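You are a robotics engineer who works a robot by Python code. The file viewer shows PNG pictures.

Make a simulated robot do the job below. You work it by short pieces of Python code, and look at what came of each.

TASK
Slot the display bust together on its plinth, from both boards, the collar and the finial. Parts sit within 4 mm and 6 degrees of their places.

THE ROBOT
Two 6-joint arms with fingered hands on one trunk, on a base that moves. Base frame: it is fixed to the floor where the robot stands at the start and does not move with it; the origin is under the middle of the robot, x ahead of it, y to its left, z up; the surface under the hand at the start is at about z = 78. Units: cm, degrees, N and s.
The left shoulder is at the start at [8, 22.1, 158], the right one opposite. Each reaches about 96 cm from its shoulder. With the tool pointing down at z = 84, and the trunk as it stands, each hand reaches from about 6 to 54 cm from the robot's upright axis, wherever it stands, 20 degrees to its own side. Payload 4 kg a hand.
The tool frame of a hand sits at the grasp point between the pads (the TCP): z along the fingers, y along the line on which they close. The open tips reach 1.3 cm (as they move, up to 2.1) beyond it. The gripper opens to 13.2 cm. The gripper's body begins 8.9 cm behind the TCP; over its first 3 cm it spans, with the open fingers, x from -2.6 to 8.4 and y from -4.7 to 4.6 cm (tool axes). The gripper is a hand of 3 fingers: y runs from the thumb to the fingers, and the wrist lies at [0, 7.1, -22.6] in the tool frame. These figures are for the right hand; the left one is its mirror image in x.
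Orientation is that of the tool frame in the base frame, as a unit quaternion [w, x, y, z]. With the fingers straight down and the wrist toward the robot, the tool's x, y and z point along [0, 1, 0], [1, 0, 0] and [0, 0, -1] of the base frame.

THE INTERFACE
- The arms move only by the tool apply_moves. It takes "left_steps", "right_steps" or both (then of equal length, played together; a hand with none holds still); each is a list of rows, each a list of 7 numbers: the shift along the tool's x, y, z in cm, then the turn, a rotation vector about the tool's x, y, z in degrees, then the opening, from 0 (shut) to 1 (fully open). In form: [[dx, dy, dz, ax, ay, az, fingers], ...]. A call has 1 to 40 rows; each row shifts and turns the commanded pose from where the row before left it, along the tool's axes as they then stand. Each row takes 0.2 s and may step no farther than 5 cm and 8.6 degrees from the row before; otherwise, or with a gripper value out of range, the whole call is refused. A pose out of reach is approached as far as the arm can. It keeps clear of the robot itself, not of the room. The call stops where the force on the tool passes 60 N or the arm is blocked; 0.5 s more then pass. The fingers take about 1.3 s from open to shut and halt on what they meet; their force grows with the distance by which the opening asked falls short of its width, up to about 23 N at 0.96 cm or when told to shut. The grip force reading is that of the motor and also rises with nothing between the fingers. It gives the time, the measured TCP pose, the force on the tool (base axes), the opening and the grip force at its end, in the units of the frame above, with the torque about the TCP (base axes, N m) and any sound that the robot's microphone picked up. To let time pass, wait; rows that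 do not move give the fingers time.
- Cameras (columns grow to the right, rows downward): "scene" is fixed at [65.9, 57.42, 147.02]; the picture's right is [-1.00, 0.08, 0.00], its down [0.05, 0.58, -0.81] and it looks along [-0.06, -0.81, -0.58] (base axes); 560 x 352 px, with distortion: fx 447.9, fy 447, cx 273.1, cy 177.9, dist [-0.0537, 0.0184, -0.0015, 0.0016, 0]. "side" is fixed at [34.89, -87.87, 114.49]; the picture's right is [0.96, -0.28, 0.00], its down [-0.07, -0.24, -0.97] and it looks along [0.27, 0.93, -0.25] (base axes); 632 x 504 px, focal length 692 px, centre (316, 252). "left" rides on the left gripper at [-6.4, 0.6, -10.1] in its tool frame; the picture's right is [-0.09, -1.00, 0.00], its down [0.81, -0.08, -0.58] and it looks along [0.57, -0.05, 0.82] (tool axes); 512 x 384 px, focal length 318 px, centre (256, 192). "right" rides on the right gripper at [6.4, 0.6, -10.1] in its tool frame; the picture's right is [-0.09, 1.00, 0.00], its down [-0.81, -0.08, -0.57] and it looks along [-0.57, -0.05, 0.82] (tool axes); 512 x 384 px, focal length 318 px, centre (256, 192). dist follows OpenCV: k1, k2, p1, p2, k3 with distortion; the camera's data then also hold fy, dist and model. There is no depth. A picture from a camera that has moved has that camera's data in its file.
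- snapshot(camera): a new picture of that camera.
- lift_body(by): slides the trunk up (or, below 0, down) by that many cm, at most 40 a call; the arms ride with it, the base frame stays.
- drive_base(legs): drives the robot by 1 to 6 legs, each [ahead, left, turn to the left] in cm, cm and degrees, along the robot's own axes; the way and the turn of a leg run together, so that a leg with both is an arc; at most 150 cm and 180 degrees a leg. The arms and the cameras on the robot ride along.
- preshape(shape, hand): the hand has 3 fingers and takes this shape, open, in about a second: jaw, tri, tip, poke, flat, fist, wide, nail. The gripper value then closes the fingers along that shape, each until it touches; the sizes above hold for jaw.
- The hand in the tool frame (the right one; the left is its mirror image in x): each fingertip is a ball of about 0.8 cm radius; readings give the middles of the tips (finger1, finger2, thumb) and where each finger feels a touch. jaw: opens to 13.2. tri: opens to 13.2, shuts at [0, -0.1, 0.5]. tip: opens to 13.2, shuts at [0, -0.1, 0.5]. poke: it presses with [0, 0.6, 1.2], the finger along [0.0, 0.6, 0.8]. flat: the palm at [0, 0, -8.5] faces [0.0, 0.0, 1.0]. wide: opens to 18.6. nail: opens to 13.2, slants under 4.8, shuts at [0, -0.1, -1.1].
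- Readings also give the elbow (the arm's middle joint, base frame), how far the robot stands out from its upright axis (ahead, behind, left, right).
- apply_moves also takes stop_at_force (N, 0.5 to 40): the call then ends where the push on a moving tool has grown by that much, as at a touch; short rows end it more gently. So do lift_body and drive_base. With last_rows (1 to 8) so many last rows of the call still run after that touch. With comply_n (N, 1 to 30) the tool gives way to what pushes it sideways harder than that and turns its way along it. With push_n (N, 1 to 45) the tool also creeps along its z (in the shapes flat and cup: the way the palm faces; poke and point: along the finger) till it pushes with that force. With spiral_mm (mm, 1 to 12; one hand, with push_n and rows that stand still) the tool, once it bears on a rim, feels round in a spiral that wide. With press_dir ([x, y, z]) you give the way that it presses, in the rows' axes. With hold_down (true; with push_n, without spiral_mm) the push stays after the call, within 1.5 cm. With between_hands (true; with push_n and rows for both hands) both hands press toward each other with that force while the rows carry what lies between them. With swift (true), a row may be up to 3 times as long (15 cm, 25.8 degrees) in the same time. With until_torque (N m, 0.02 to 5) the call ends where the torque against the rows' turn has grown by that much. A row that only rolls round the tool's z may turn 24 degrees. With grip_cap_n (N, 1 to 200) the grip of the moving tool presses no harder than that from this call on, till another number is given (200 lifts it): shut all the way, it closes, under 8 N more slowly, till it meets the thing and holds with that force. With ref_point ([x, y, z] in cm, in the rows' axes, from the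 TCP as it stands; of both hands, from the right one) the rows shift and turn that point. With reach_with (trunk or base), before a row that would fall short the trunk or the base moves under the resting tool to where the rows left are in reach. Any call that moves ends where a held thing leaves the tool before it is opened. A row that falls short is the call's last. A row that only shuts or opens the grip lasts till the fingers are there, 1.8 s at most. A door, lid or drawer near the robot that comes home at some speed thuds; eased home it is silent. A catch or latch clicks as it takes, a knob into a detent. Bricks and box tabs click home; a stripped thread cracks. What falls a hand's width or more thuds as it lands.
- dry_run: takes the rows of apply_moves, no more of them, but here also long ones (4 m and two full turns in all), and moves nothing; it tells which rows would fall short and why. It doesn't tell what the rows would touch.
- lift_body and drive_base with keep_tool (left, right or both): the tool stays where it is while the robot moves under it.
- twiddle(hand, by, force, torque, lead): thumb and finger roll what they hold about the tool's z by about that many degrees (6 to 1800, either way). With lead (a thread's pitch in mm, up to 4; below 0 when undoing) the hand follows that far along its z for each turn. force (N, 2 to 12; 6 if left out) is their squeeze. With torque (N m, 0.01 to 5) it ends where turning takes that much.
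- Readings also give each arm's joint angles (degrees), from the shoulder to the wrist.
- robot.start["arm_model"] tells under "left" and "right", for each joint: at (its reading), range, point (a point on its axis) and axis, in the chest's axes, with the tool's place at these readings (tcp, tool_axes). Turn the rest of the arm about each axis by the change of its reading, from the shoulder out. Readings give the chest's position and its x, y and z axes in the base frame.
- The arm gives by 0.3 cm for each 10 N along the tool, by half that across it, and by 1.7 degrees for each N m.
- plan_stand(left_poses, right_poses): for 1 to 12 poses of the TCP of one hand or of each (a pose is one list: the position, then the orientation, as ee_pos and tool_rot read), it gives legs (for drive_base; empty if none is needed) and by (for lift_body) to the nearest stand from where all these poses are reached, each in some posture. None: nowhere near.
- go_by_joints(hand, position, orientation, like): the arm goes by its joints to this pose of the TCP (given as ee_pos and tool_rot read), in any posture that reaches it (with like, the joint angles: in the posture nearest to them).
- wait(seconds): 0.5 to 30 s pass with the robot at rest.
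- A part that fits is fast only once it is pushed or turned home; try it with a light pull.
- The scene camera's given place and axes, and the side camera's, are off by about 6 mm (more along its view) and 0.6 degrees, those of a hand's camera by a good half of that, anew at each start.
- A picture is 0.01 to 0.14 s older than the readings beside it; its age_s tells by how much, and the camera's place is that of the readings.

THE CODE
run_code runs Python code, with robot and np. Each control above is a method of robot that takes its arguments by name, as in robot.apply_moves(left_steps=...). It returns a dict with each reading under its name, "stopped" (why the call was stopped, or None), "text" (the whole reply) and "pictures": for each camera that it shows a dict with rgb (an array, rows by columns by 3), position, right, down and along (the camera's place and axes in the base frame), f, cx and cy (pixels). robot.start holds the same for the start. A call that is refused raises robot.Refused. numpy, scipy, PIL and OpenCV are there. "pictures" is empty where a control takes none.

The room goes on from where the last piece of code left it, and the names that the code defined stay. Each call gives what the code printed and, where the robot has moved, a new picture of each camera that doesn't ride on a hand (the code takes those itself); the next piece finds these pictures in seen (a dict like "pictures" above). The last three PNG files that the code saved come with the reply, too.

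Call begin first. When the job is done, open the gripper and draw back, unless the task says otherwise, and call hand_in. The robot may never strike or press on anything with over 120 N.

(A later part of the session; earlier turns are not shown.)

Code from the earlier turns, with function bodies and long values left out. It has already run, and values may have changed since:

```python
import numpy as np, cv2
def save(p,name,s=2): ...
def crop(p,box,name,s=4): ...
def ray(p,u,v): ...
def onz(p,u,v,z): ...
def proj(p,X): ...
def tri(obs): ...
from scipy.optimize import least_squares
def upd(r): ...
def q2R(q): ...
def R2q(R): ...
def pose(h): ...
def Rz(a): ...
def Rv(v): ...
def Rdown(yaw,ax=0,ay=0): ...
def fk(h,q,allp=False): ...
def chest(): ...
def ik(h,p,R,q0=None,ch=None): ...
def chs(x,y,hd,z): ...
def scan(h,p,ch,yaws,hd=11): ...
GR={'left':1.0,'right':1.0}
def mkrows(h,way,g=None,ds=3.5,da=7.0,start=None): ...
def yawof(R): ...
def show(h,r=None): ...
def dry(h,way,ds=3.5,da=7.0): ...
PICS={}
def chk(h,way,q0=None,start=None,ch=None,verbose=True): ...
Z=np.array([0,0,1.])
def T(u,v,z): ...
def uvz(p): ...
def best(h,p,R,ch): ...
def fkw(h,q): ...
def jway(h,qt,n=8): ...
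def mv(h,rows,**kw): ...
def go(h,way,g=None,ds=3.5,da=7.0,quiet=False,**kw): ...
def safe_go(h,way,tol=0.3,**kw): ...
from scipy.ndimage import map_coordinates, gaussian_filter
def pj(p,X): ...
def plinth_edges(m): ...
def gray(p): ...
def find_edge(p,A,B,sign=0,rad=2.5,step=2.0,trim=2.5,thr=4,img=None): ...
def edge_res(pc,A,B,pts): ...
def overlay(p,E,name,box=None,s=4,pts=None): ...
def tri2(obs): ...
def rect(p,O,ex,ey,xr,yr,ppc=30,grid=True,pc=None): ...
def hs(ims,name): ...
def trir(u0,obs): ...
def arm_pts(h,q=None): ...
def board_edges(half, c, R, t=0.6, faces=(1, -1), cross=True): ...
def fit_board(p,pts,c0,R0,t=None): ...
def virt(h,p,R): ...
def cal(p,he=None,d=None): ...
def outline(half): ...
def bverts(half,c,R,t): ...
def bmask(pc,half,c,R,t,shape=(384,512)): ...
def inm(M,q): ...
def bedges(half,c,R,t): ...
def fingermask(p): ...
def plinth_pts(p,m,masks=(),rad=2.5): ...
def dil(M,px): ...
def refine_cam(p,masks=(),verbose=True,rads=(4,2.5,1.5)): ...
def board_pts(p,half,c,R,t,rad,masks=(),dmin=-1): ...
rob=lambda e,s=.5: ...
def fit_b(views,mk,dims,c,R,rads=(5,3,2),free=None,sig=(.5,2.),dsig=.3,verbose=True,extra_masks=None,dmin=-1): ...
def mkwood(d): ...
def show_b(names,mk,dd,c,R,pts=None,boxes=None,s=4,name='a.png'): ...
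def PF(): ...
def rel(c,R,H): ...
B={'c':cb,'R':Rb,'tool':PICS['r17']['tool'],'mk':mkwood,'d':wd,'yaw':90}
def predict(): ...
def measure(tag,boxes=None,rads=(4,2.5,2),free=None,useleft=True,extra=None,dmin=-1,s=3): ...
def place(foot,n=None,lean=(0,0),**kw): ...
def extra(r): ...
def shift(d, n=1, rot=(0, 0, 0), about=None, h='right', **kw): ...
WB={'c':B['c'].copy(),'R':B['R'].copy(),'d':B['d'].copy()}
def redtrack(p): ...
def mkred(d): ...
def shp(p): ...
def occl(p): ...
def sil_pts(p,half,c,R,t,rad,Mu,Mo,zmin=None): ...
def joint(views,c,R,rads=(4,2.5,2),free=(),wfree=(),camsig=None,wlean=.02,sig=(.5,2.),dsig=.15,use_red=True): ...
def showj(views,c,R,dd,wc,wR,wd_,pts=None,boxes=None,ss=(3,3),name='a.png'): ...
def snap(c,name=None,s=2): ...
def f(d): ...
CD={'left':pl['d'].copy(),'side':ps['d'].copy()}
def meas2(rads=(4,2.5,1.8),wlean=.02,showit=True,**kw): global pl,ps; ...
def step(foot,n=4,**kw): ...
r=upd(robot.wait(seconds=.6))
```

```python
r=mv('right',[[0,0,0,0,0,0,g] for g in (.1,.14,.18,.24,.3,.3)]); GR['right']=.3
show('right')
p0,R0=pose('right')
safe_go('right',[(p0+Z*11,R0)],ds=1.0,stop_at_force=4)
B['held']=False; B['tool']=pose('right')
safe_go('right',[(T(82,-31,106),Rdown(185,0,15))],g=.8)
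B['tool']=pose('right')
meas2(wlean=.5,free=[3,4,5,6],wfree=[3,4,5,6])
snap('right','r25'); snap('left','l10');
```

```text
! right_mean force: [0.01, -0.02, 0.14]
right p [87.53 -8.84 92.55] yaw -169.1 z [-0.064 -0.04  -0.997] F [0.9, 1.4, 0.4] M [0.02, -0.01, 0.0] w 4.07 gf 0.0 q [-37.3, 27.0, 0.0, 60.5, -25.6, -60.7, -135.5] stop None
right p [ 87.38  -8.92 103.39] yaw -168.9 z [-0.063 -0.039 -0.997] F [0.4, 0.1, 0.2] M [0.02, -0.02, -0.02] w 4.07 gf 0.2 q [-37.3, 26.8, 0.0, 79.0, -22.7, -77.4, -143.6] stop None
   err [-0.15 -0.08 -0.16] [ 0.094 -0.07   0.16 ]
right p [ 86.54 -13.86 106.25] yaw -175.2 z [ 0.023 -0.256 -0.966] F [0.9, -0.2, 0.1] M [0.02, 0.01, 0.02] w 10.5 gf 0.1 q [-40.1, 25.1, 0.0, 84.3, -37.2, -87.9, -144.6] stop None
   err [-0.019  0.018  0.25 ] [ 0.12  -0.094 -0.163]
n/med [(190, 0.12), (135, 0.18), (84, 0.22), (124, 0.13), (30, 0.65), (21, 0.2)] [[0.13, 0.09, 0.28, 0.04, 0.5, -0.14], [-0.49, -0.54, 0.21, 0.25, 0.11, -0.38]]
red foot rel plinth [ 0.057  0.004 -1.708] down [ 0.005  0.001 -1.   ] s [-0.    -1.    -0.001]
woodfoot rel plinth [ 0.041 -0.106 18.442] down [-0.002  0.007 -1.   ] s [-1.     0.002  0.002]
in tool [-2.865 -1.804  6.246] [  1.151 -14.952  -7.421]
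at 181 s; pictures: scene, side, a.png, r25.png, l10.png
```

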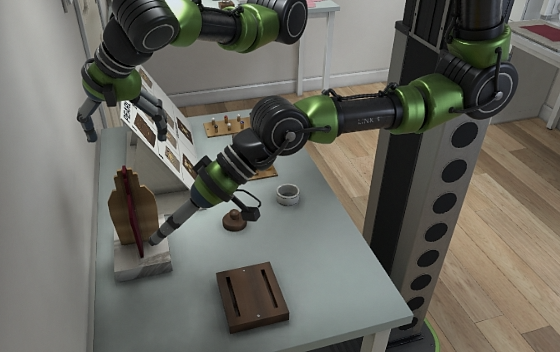

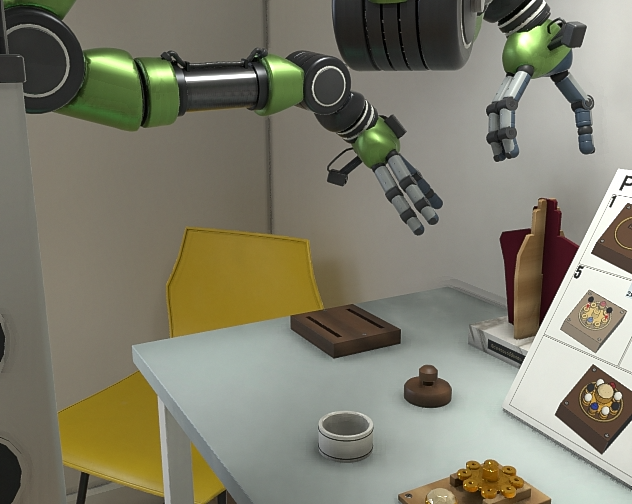

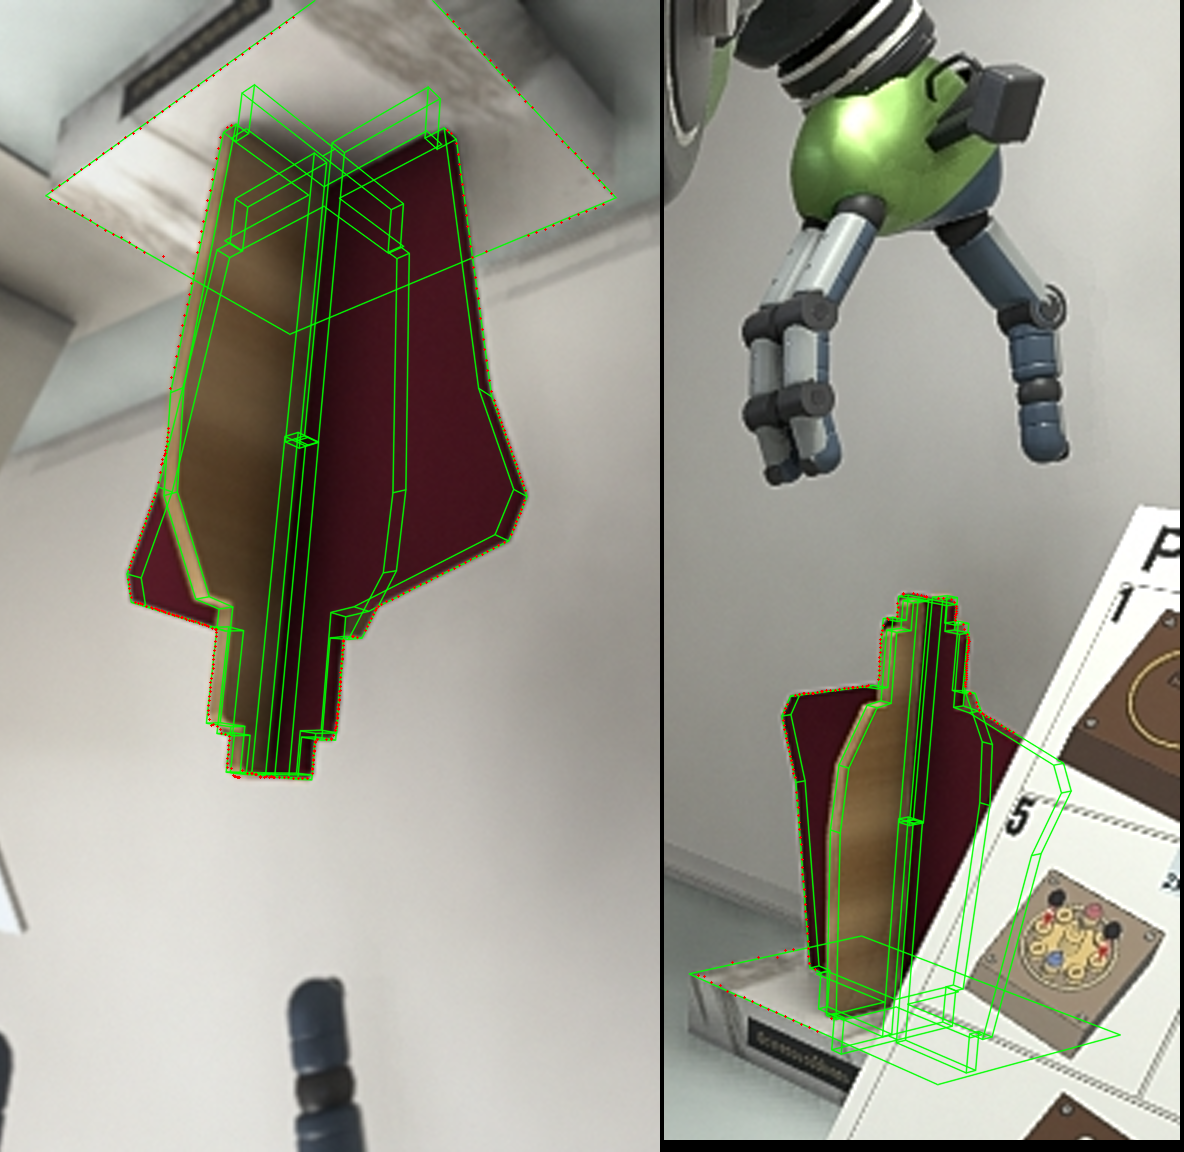

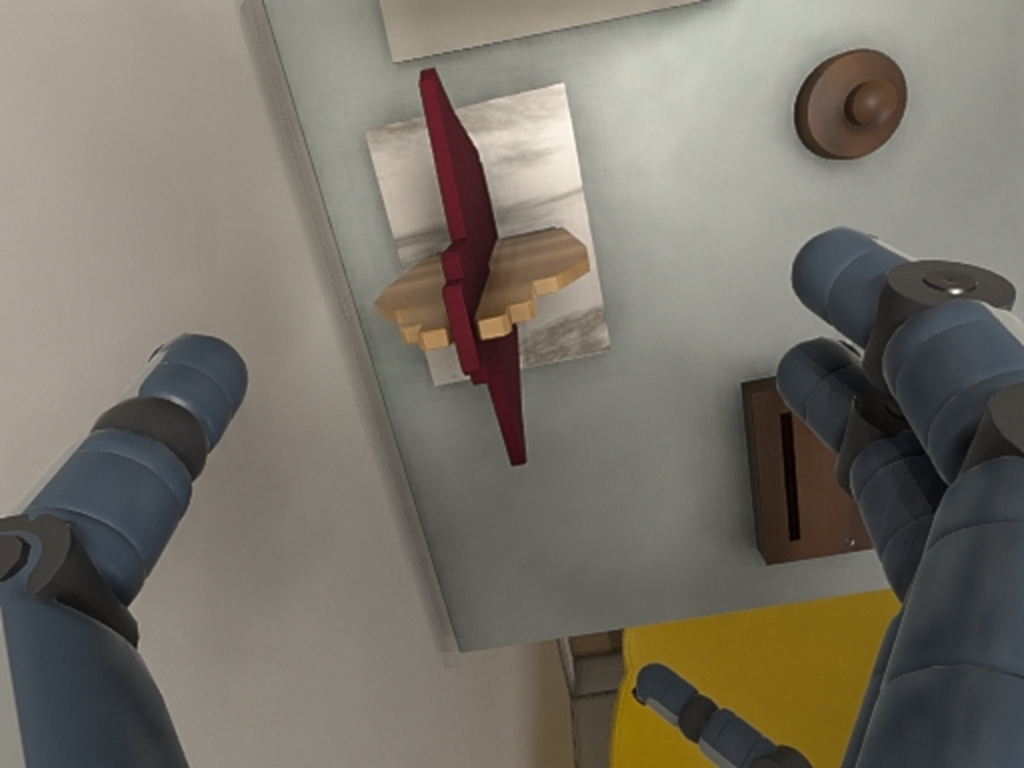

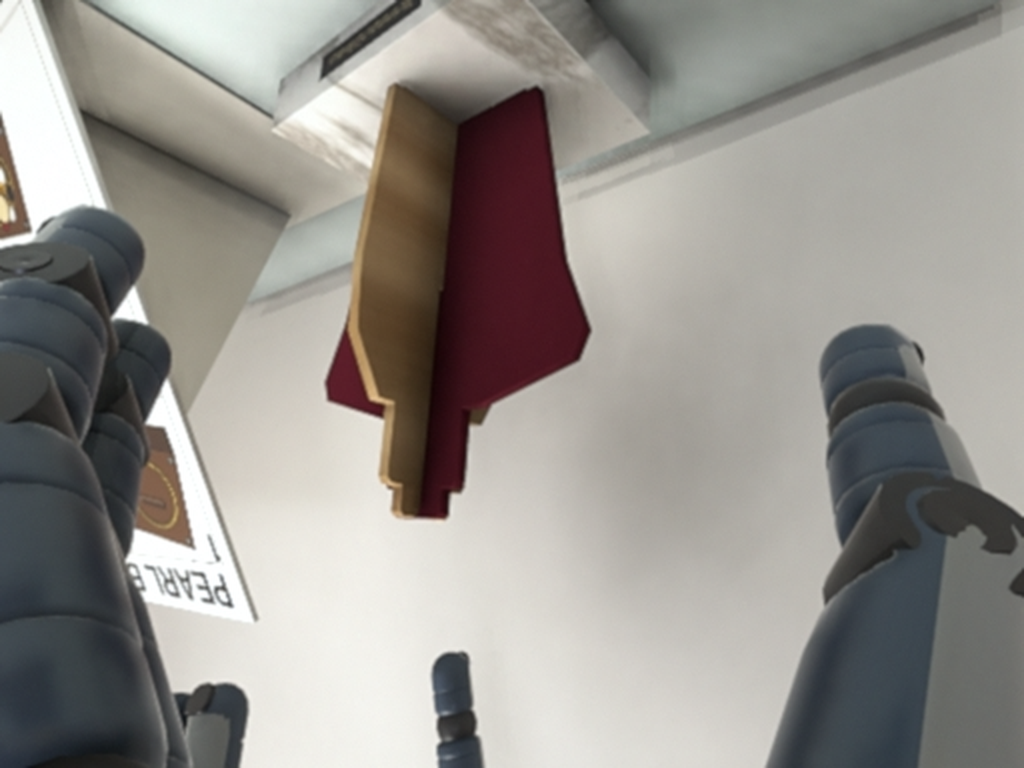

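```python
def circ(c,r,R=np.eye(3),n=48):
    a=np.linspace(0,2*np.pi,n+1); return c+np.c_[r*np.cos(a),r*np.sin(a),0*a]@R.T
def cE(c,r,R=np.eye(3),n=48): q=circ(c,r,R,n); return list(zip(q[:-1],q[1:]))
X,e=tri2({'r11':(520,190),'r12':(657,246),'r4':(941,118),'r3':(914,107)}); print('collar',uvz(X),e); cc=X
def ring_pts(p,c,r,R=np.eye(3),rad=2.5,n=48):
    out=[]
    for i,(A,B_) in enumerate(cE(c,r,R,n)):
        q=find_edge(p,A,B_,rad=rad,trim=50,thr=8)
        if len(q): out.append((i,q))
    return out
x=np.r_[cc,2.8,2.3]; vs=[PICS[n] for n in('r11','r12','r4')]
for rad in (2.5,1.5,1.5):
    dat=[[ring_pts(p,x[:3],x[3+k],rad=rad) for k in(0,1)] for p in vs]
    def f(x):
        r=[]
        for p,dd_ in zip(vs,dat):
            for k in(0,1):
                E=cE(x[:3],x[3+k]); r+=[edge_res(cal(p),*E[i],q) for i,q in dd_[k]]
        return np.concatenate(r)
    s=least_squares(f,x,loss='soft_l1'); x=s.x
print(uvz(x[:3]),x[3:],np.median(np.abs(s.fun))); COL=x.copy()
X,e=tri2({'r11':(440,556),'r12':(484,436),'r9':(579,90),'r10':(284,182),'r25':(873,100)}); print('finial top',uvz(X),e)
fc=X.copy()
ims=[overlay(PICS['r11'],cE(x[:3],x[3])+cE(x[:3],x[4])+cE(np.r_[x[:2],78.15],x[3]),None,s=5),overlay(PICS['r12'],cE(x[:3],x[3])+cE(x[:3],x[4])+cE(np.r_[x[:2],78.15],x[3]),None,s=6)]
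hs(ims,'a.png')
ps=snap('side'); ps['d']=CD['side'].copy()
pc=cal(ps)
def sideview(X,ppc=60):
    d=X-pc['position']; d[2]=0; d/=np.linalg.norm(d); ex=np.cross(d,Z)
    return rect(ps,np.r_[X[:2],0],ex,Z,(-4,4),(76.5,84),ppc)
hs([sideview(fc),sideview(COL[:3])],'b.png')
```

```text
collar [ 48.767 -38.71   80.694] [array([-1.2,  0.4]), array([ 2. , -0.5]), array([-0.6,  1.7]), array([-0.6, -0.6])]
[ 48.834 -38.584  80.824] [2.779 2.359] 0.3172739366886382
finial top [ 63.244 -33.331  81.725] [array([-1.4, -0.8]), array([0.6, 0.9]), array([-1.2, -2.6]), array([0.9, 0.2]), array([0.6, 1.5])]
at 181 s; pictures: a.png, b.png
```

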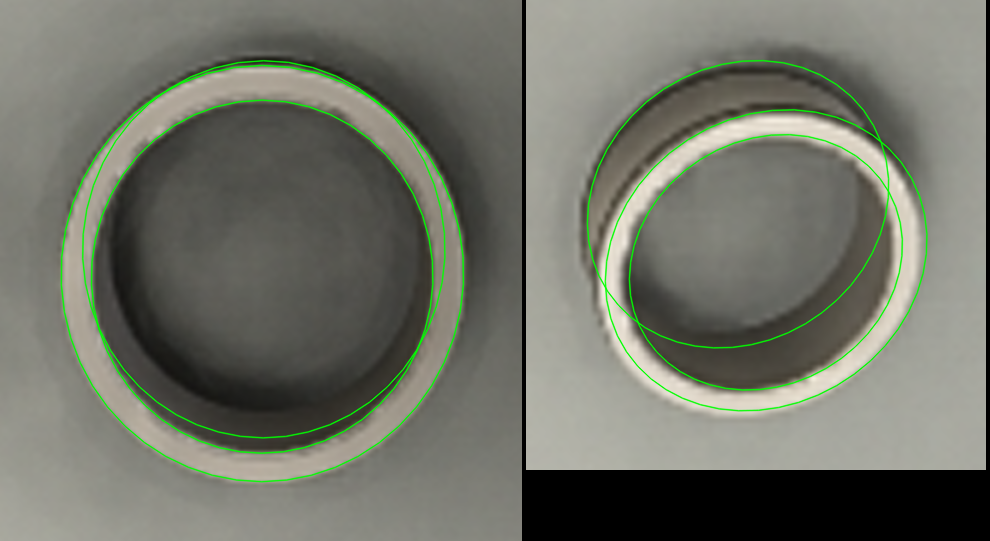

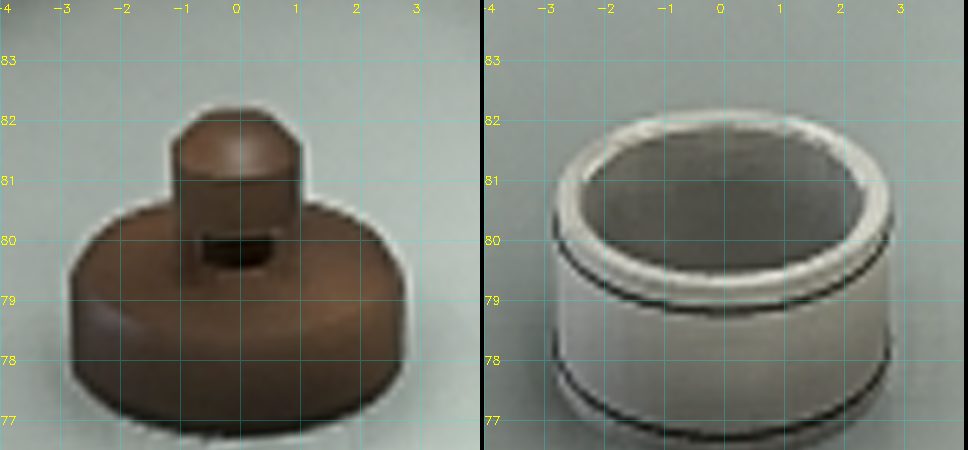

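```python
RB={'c':B['c'].copy(),'R':B['R'].copy(),'d':B['d'].copy()}
def sgo(h,way,g=None,**kw):
    if g is not None: GR[h]=g
    rows=mkrows(h,way)
    if len(rows)>40: rows=mkrows(h,way,None,8,15)
    t=robot.dry_run(**{h+'_steps':rows})['text']
    if 'every row' not in t: print('NOT MOVED',t[:500]); return None
    return go(h,way,**kw)
cxy=np.r_[COL[:2],0]
sgo('right',[(T(72,-33,106),Rdown(180)),(T(56,-39,98),Rdown(175)),(cxy+Z*86,Rdown(175))],g=.65)
p=snap('right','r26')
def fit_ring(p,x,rads=(4,2.5,1.5),R=np.eye(3),freez=False):
    x=x.copy(); FM=fingermask(p)
    for rad in rads:
        dat=[[(i,q) for i,q in ring_pts(p,x[:3],x[3+k],R,rad=rad) if not inm(FM,q[0])] for k in(0,1)]
        def f(y):
            c=x[:3]+np.r_[y[:2],y[2] if freez else 0]; r=[]
            for k in(0,1):
                E=cE(c,x[3+k],R); r+=[edge_res(cal(p),*E[i],q) for i,q in dat[k]]
            return np.concatenate(r)
        s=least_squares(f,np.zeros(3),loss='cauchy'); x[:3]+=np.r_[s.x[:2],s.x[2] if freez else 0]
    print('ring',uvz(x[:3]),len(s.fun),np.median(np.abs(s.fun))); return x
x=fit_ring(p,COL); p0,R0=pose('right'); print('in tool',R0.T@(x[:3]-p0))
overlay(p,cE(x[:3],x[3])+cE(x[:3],x[4]),'a.png',s=4);
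```

```text
right p [ 55.66 -28.28  86.04] yaw 175.2 z [-0.001 -0.001 -1.   ] F [0.5, -0.2, 1.0] M [-0.05, 0.0, 0.02] w 8.49 gf 0.1 q [-72.0, -22.3, 0.0, 105.3, -40.3, -83.6, -86.8] stop None
   err [ 0.065 -0.303  0.04 ] [-0.077  0.084  0.218]
ring [ 48.791 -38.571  80.824] 95 0.23684570879551592
in tool [-0.305  0.128  5.216]
at 185 s; pictures: scene, side, r26.png, a.png
```

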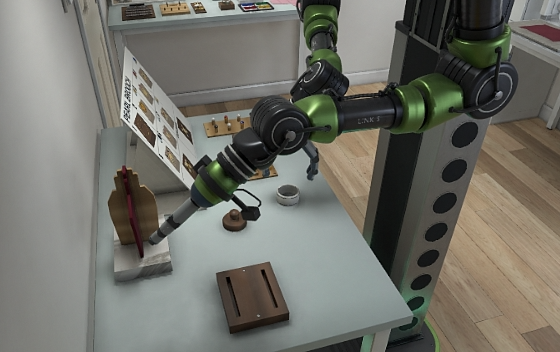

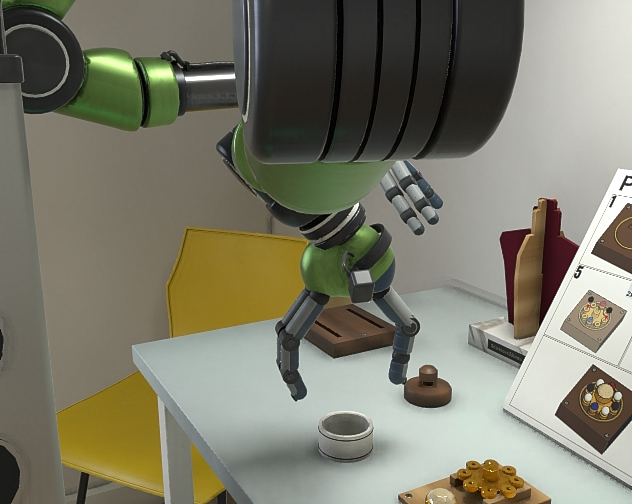

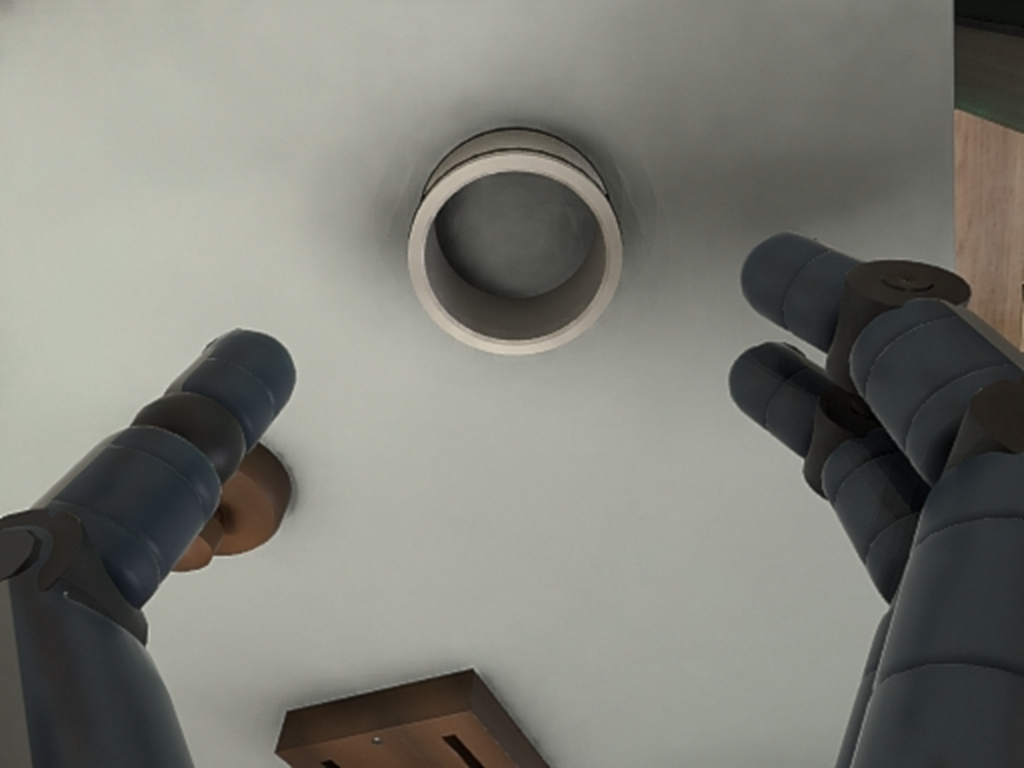

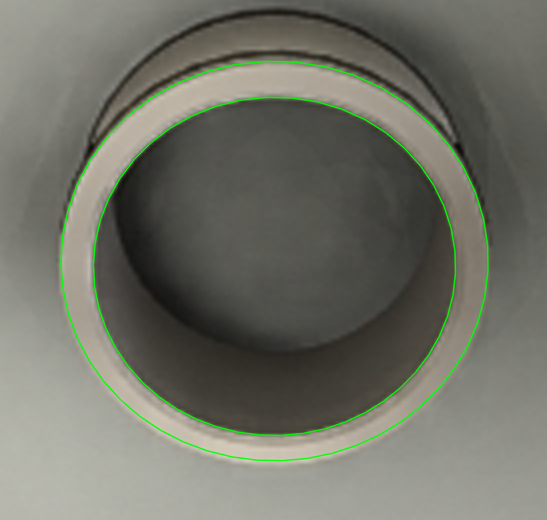

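```python
mv('right',[[-.15,0.03,.5,0,0,0,.65]]*2+[[0,0,.7,0,0,0,.65]]*7,stop_at_force=4); show('right')
p=snap('right','r27'); x=fit_ring(p,x,freez=True); p0,R0=pose('right'); print('in tool',R0.T@(x[:3]-p0))
r=mv('right',[[0,0,0,0,0,0,g] for g in (.58,.52,.47,.43,.39,.35,.3,0)]+[[0,0,0,0,0,0,0]]*2,grip_cap_n=12); GR['right']=0
show('right'); print(r['right_fingertips'],r.get('right_touch'))
snap('right','r28');
```

```text
right p [ 55.69 -27.7   80.22] yaw 175.2 z [-0.001 -0.001 -1.   ] F [0.0, 0.4, 0.5] M [-0.01, 0.01, 0.02] w 8.49 gf 0.0 q [-71.9, -18.9, 0.0, 92.7, -41.3, -76.7, -80.8] stop None
ring [ 48.809 -38.621  80.941] 73 0.28438239346824096
in tool [ 0.327  0.086 -0.721]
   ! right_mean force: [-0.02, -0.08, -0.13]
right p [ 55.64 -27.67  80.19] yaw 175.2 z [-0.001 -0.001 -1.   ] F [-0.6, 0.8, 0.2] M [0.05, -0.02, -0.02] w 4.95 gf 12.3 q [-72.1, -18.8, 0.0, 92.6, -41.3, -76.7, -80.7] stop None
[[1.32, 3.38, 0.56], [-1.21, 3.27, 0.45], [0.03, -3.21, 0.22]] [[1.01, 2.92, 0.5], [-0.91, 2.71, 0.43], [0.04, -2.55, 0.45]]
at 191 s; pictures: scene, side, r27.png, r28.png
```

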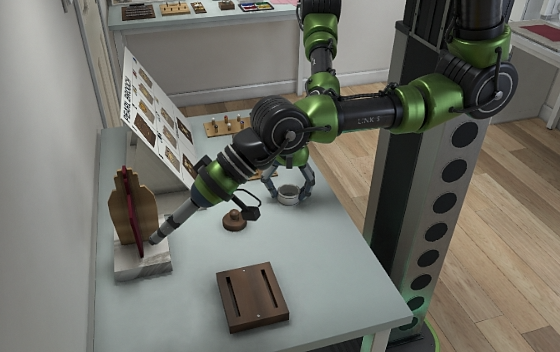

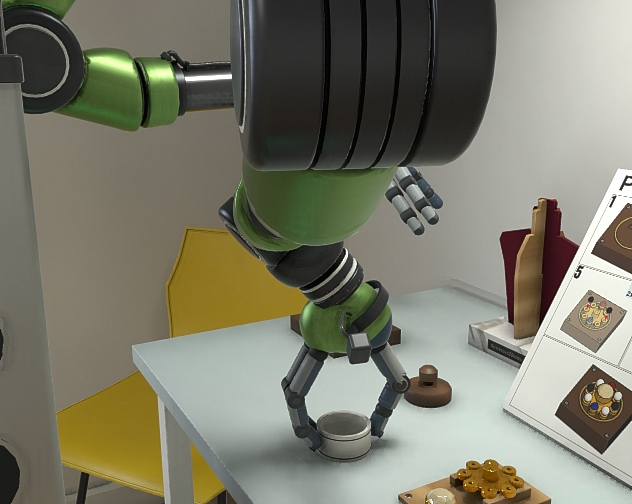

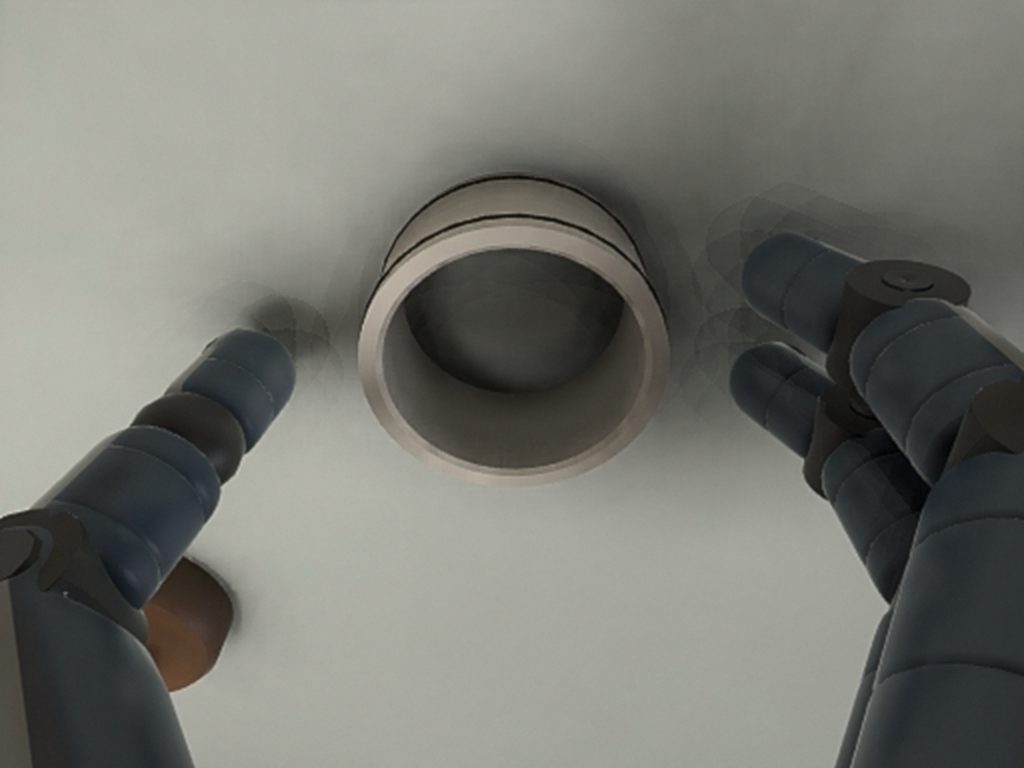

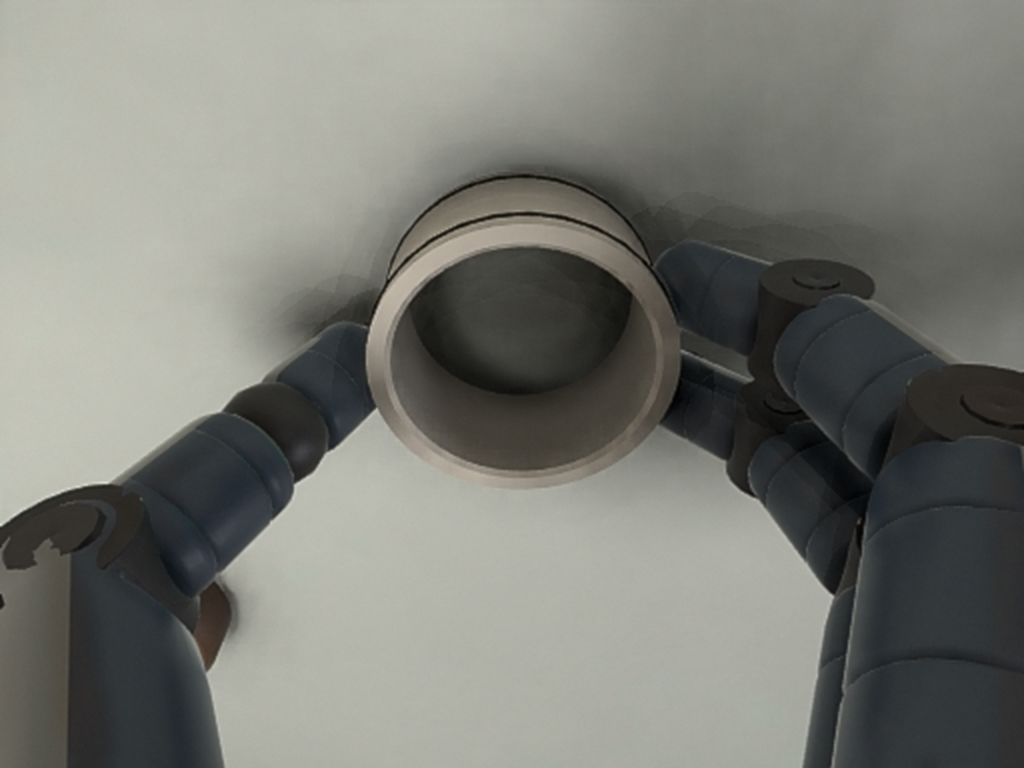

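```python
mv('right',[[0,0,-.6,0,0,0,0]]*5); show('right')
sgo('right',[(T(52,-38,96),Rdown(178)),(T(66,-35,105),Rdown(182)),(T(83.97,-30.02,104.5),Rdown(187)),(T(83.97,-30.02,103.3),Rdown(187))],ds=2,da=3)
pr=snap('right','r29'); pl=snap('left','l11'); ps=snap('side'); pl['d']=CD['left'].copy(); ps['d']=CD['side'].copy()
hs([cv2.resize(pl['rgb'][190:350,130:300],None,fx=5,fy=5,interpolation=cv2.INTER_CUBIC),cv2.resize(ps['rgb'][120:250,490:610],None,fx=6,fy=6,interpolation=cv2.INTER_CUBIC)],'a.png')
```

```text
right p [ 55.56 -27.79  83.1 ] yaw 175.2 z [-0.001 -0.001 -1.   ] F [-0.1, 0.0, -0.8] M [0.01, -0.01, -0.04] w 4.95 gf 11.8 q [-72.1, -20.4, 0.0, 99.0, -40.7, -80.3, -83.8] stop None
right p [ 88.5  -12.49 103.27] yaw -173.2 z [-0.001 -0.001 -1.   ] F [-0.7, -0.7, 0.4] M [-0.01, 0.04, 0.01] w 4.95 gf 12.5 q [-34.8, 21.6, 0.0, 86.0, -25.0, -76.1, -141.4] stop None
   err [ 0.209  0.032 -0.03 ] [-0.086  0.076 -0.191]
at 199 s; pictures: scene, side, r29.png, l11.png, a.png
```

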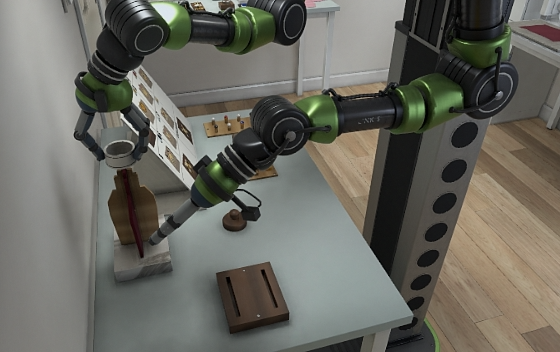

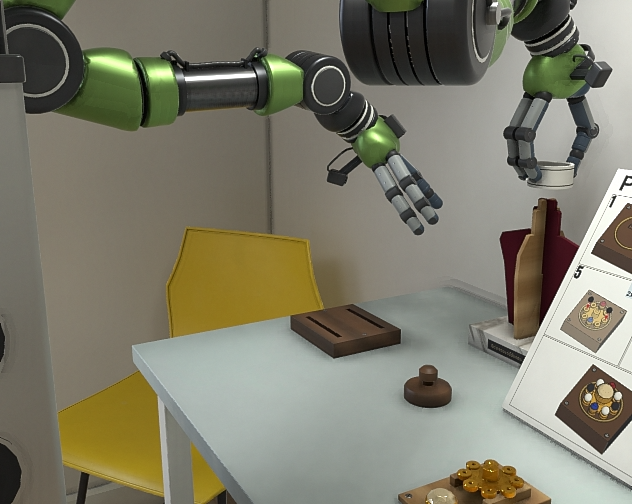

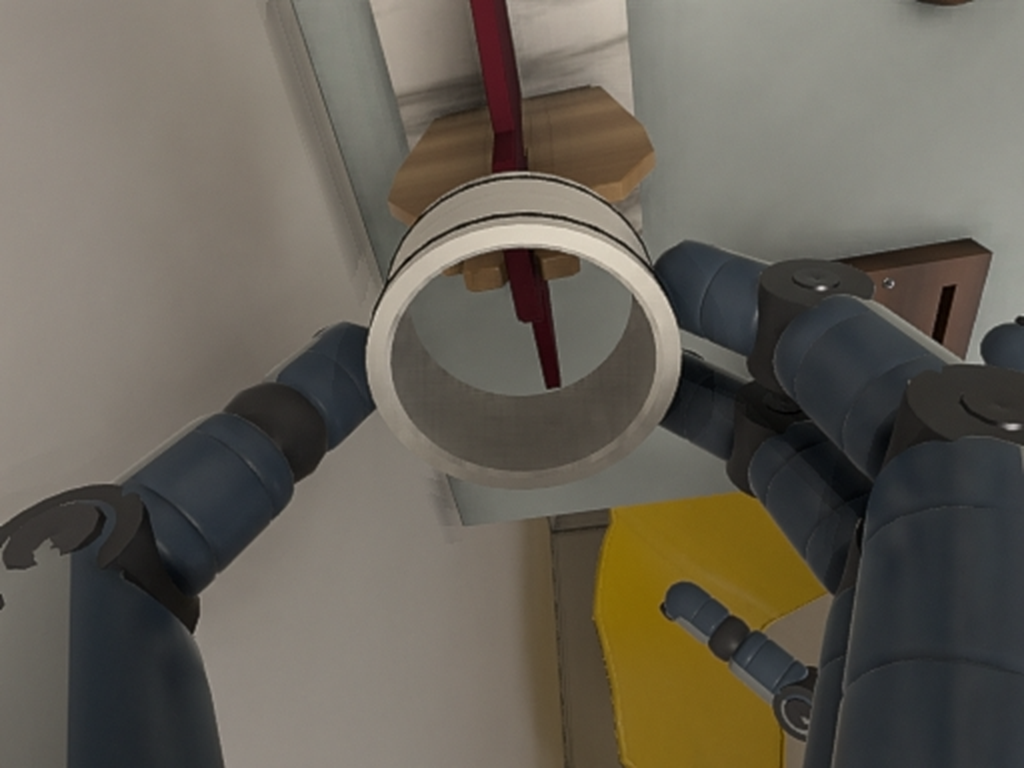

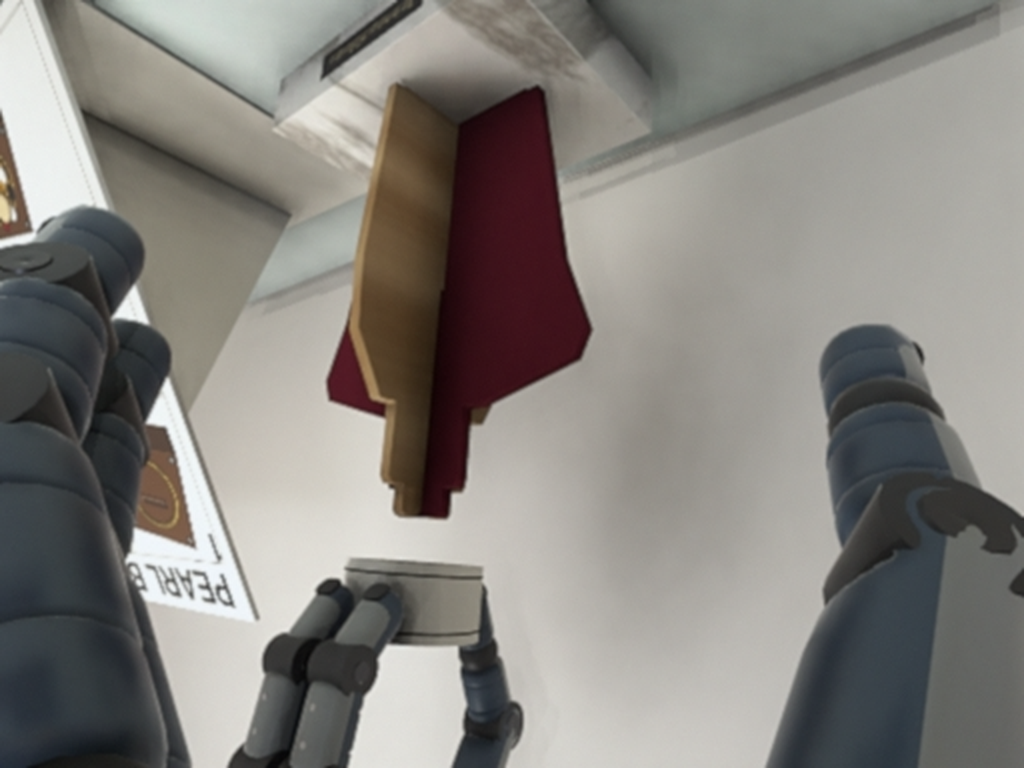

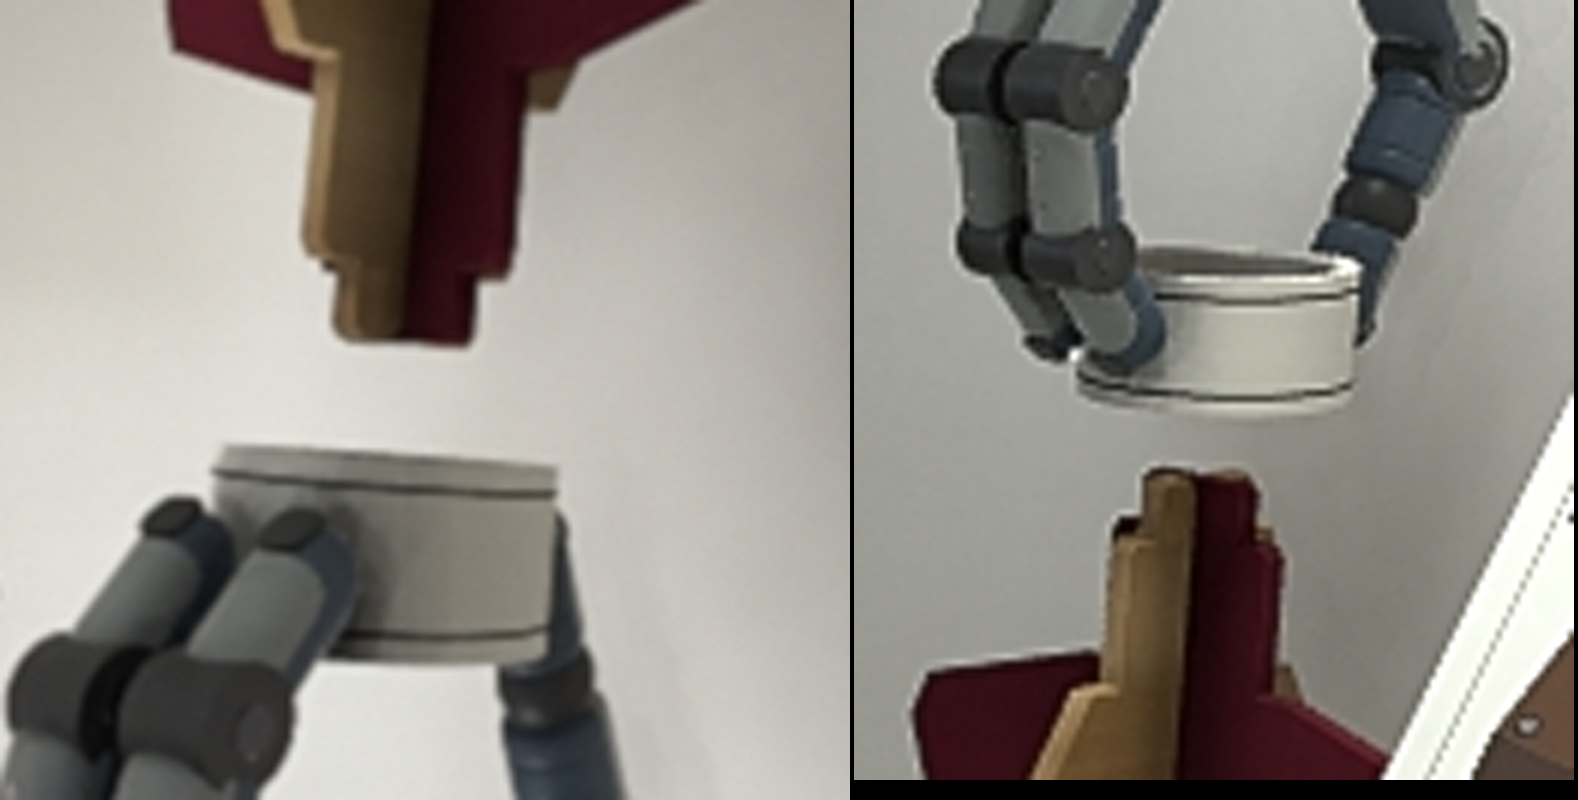

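```python
B['held']=True
def camfix():
    global pl,ps
    pl=snap('left'); ps=snap('side'); pl['d']=CD['left'].copy(); ps['d']=CD['side'].copy()
    joint([pl,ps],RB['c'],RB['R'],rads=(2.5,1.8),sig=(.002,.002),wlean=.002,camsig={'left':(.12,.15),'side':(.02,.02)})
    CD['left']=pl['d'].copy(); return pl,ps
o,Rp=PF()
NECK=(RB['c']+WB['c'])/2; print('neck top rel',Rp.T@(NECK-o))
def axes_for(p):
    pc=cal(p); d=NECK-pc['position']; d[2]=0; d/=np.linalg.norm(d); return np.cross(d,Z)
def neckviews(name='a.png',zr=(94,105),ppc=70,xr=(-5,5)):
    ims=[rect(p,np.r_[NECK[:2],0],axes_for(p),Z,xr,zr,ppc) for p in(pl,ps)]; hs(ims,name)
def edges_at(p,z,guess,rad=.45,band=.12):
    ex=axes_for(p); pc=cal(p); g=gray(p); out=[]
    for s0 in guess:
        ss=np.arange(s0-rad-.1,s0+rad+.1,.01); pr=0
        for dz in np.linspace(-band,band,5):
            uv=pj(pc,np.r_[NECK[:2],z+dz]+ss[:,None]*ex); pr=pr+map_coordinates(g,[uv[:,1]-.5,uv[:,0]-.5],order=3)
        gr=np.abs(pr[10:]-pr[:-10]); sc=ss[5:-5]; i=np.argmax(gr); w=np.clip(gr-gr[i]*.6,0,None)*(np.abs(sc-sc[i])<.15); out.append((w*sc).sum()/w.sum())
    return np.array(out)
camfix(); neckviews()
for p in (pl,ps): print(p['cam'],Rp.T@axes_for(p),'neck',edges_at(p,97,(-1.75,1.75)),'tip',edges_at(p,99,(-1.15,1.15)),'collar',edges_at(p,101.55,(-2.8,2.8)))
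```

```text
neck top rel [-0.001 -0.062 18.414]
n/med [(189, 0.11), (139, 0.22), (84, 0.24), (125, 0.11), (30, 0.56), (21, 0.21)] [[0.12, 0.01, 0.31, 0.08, 0.49, -0.21], [-0.49, -0.54, 0.21, 0.25, 0.12, -0.37]]
left [-0.747 -0.665  0.   ] neck [-1.728  1.853] tip [-1.159  1.199] collar [-2.684  2.759]
side [ 0.673 -0.74   0.   ] neck [-1.84   1.737] tip [-1.238  1.138] collar [-2.761  2.784]
at 199 s; pictures: a.png
```

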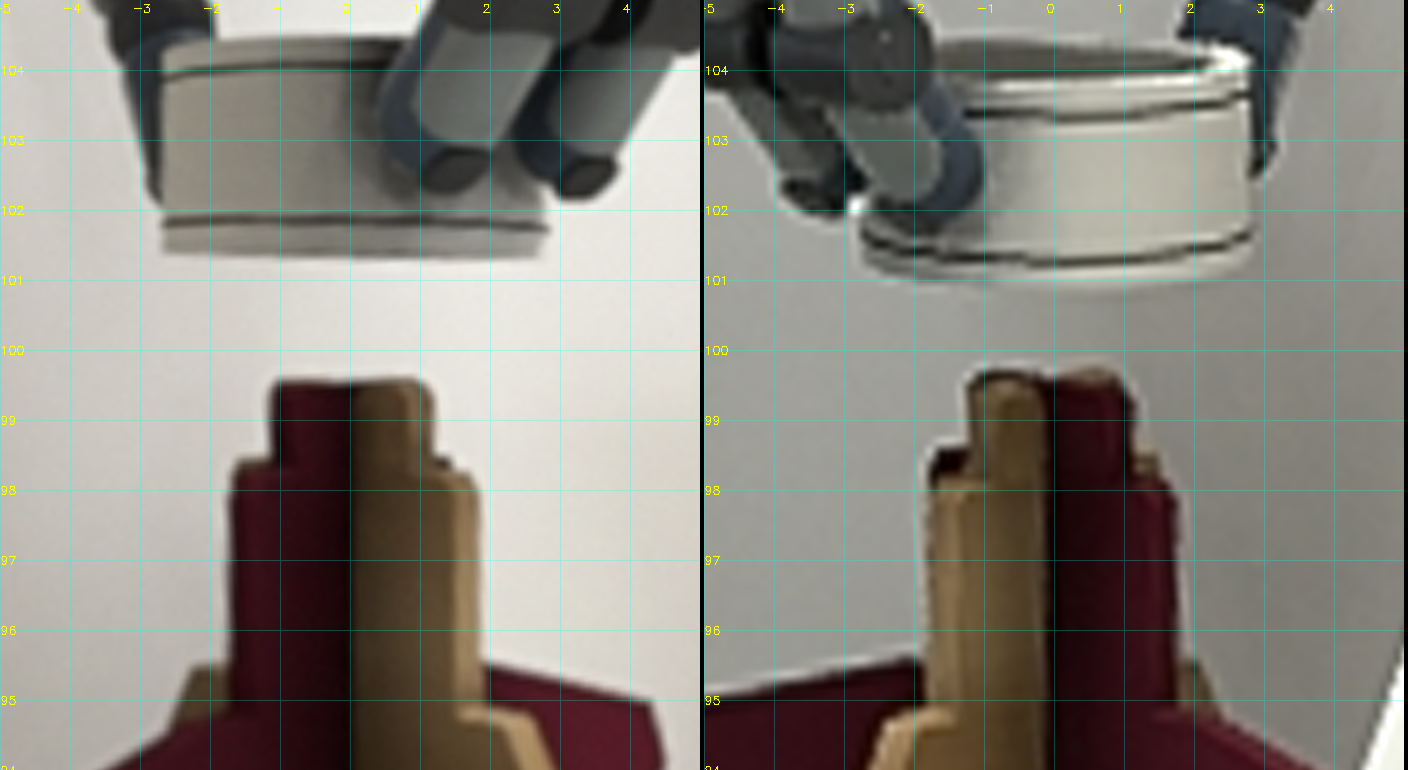

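```python
shift((-.03,.04,-2.5),10,stop_at_force=2.5)
camfix(); neckviews(zr=(93,104))
for p in (pl,ps): print(p['cam'],'neck',edges_at(p,97,(-1.75,1.75)),'collar',edges_at(p,99.05,(-2.8,2.8)))
snap('right','r30');
```

```text
moved [-0.15  0.1  -2.56] F [-0.2  0.2  0.3] M [0.01 0.02 0.  ] stop None
n/med [(171, 0.09), (102, 0.18), (76, 0.19), (109, 0.12), (19, 0.66), (24, 0.15)] [[0.1, 0.01, 0.33, 0.1, 0.49, -0.21], [-0.49, -0.54, 0.21, 0.25, 0.11, -0.37]]
left neck [-1.726  1.851] collar [-2.769  2.663]
side neck [-1.839  1.732] collar [-2.727  2.318]
at 202 s; pictures: scene, side, a.png, r30.png
```

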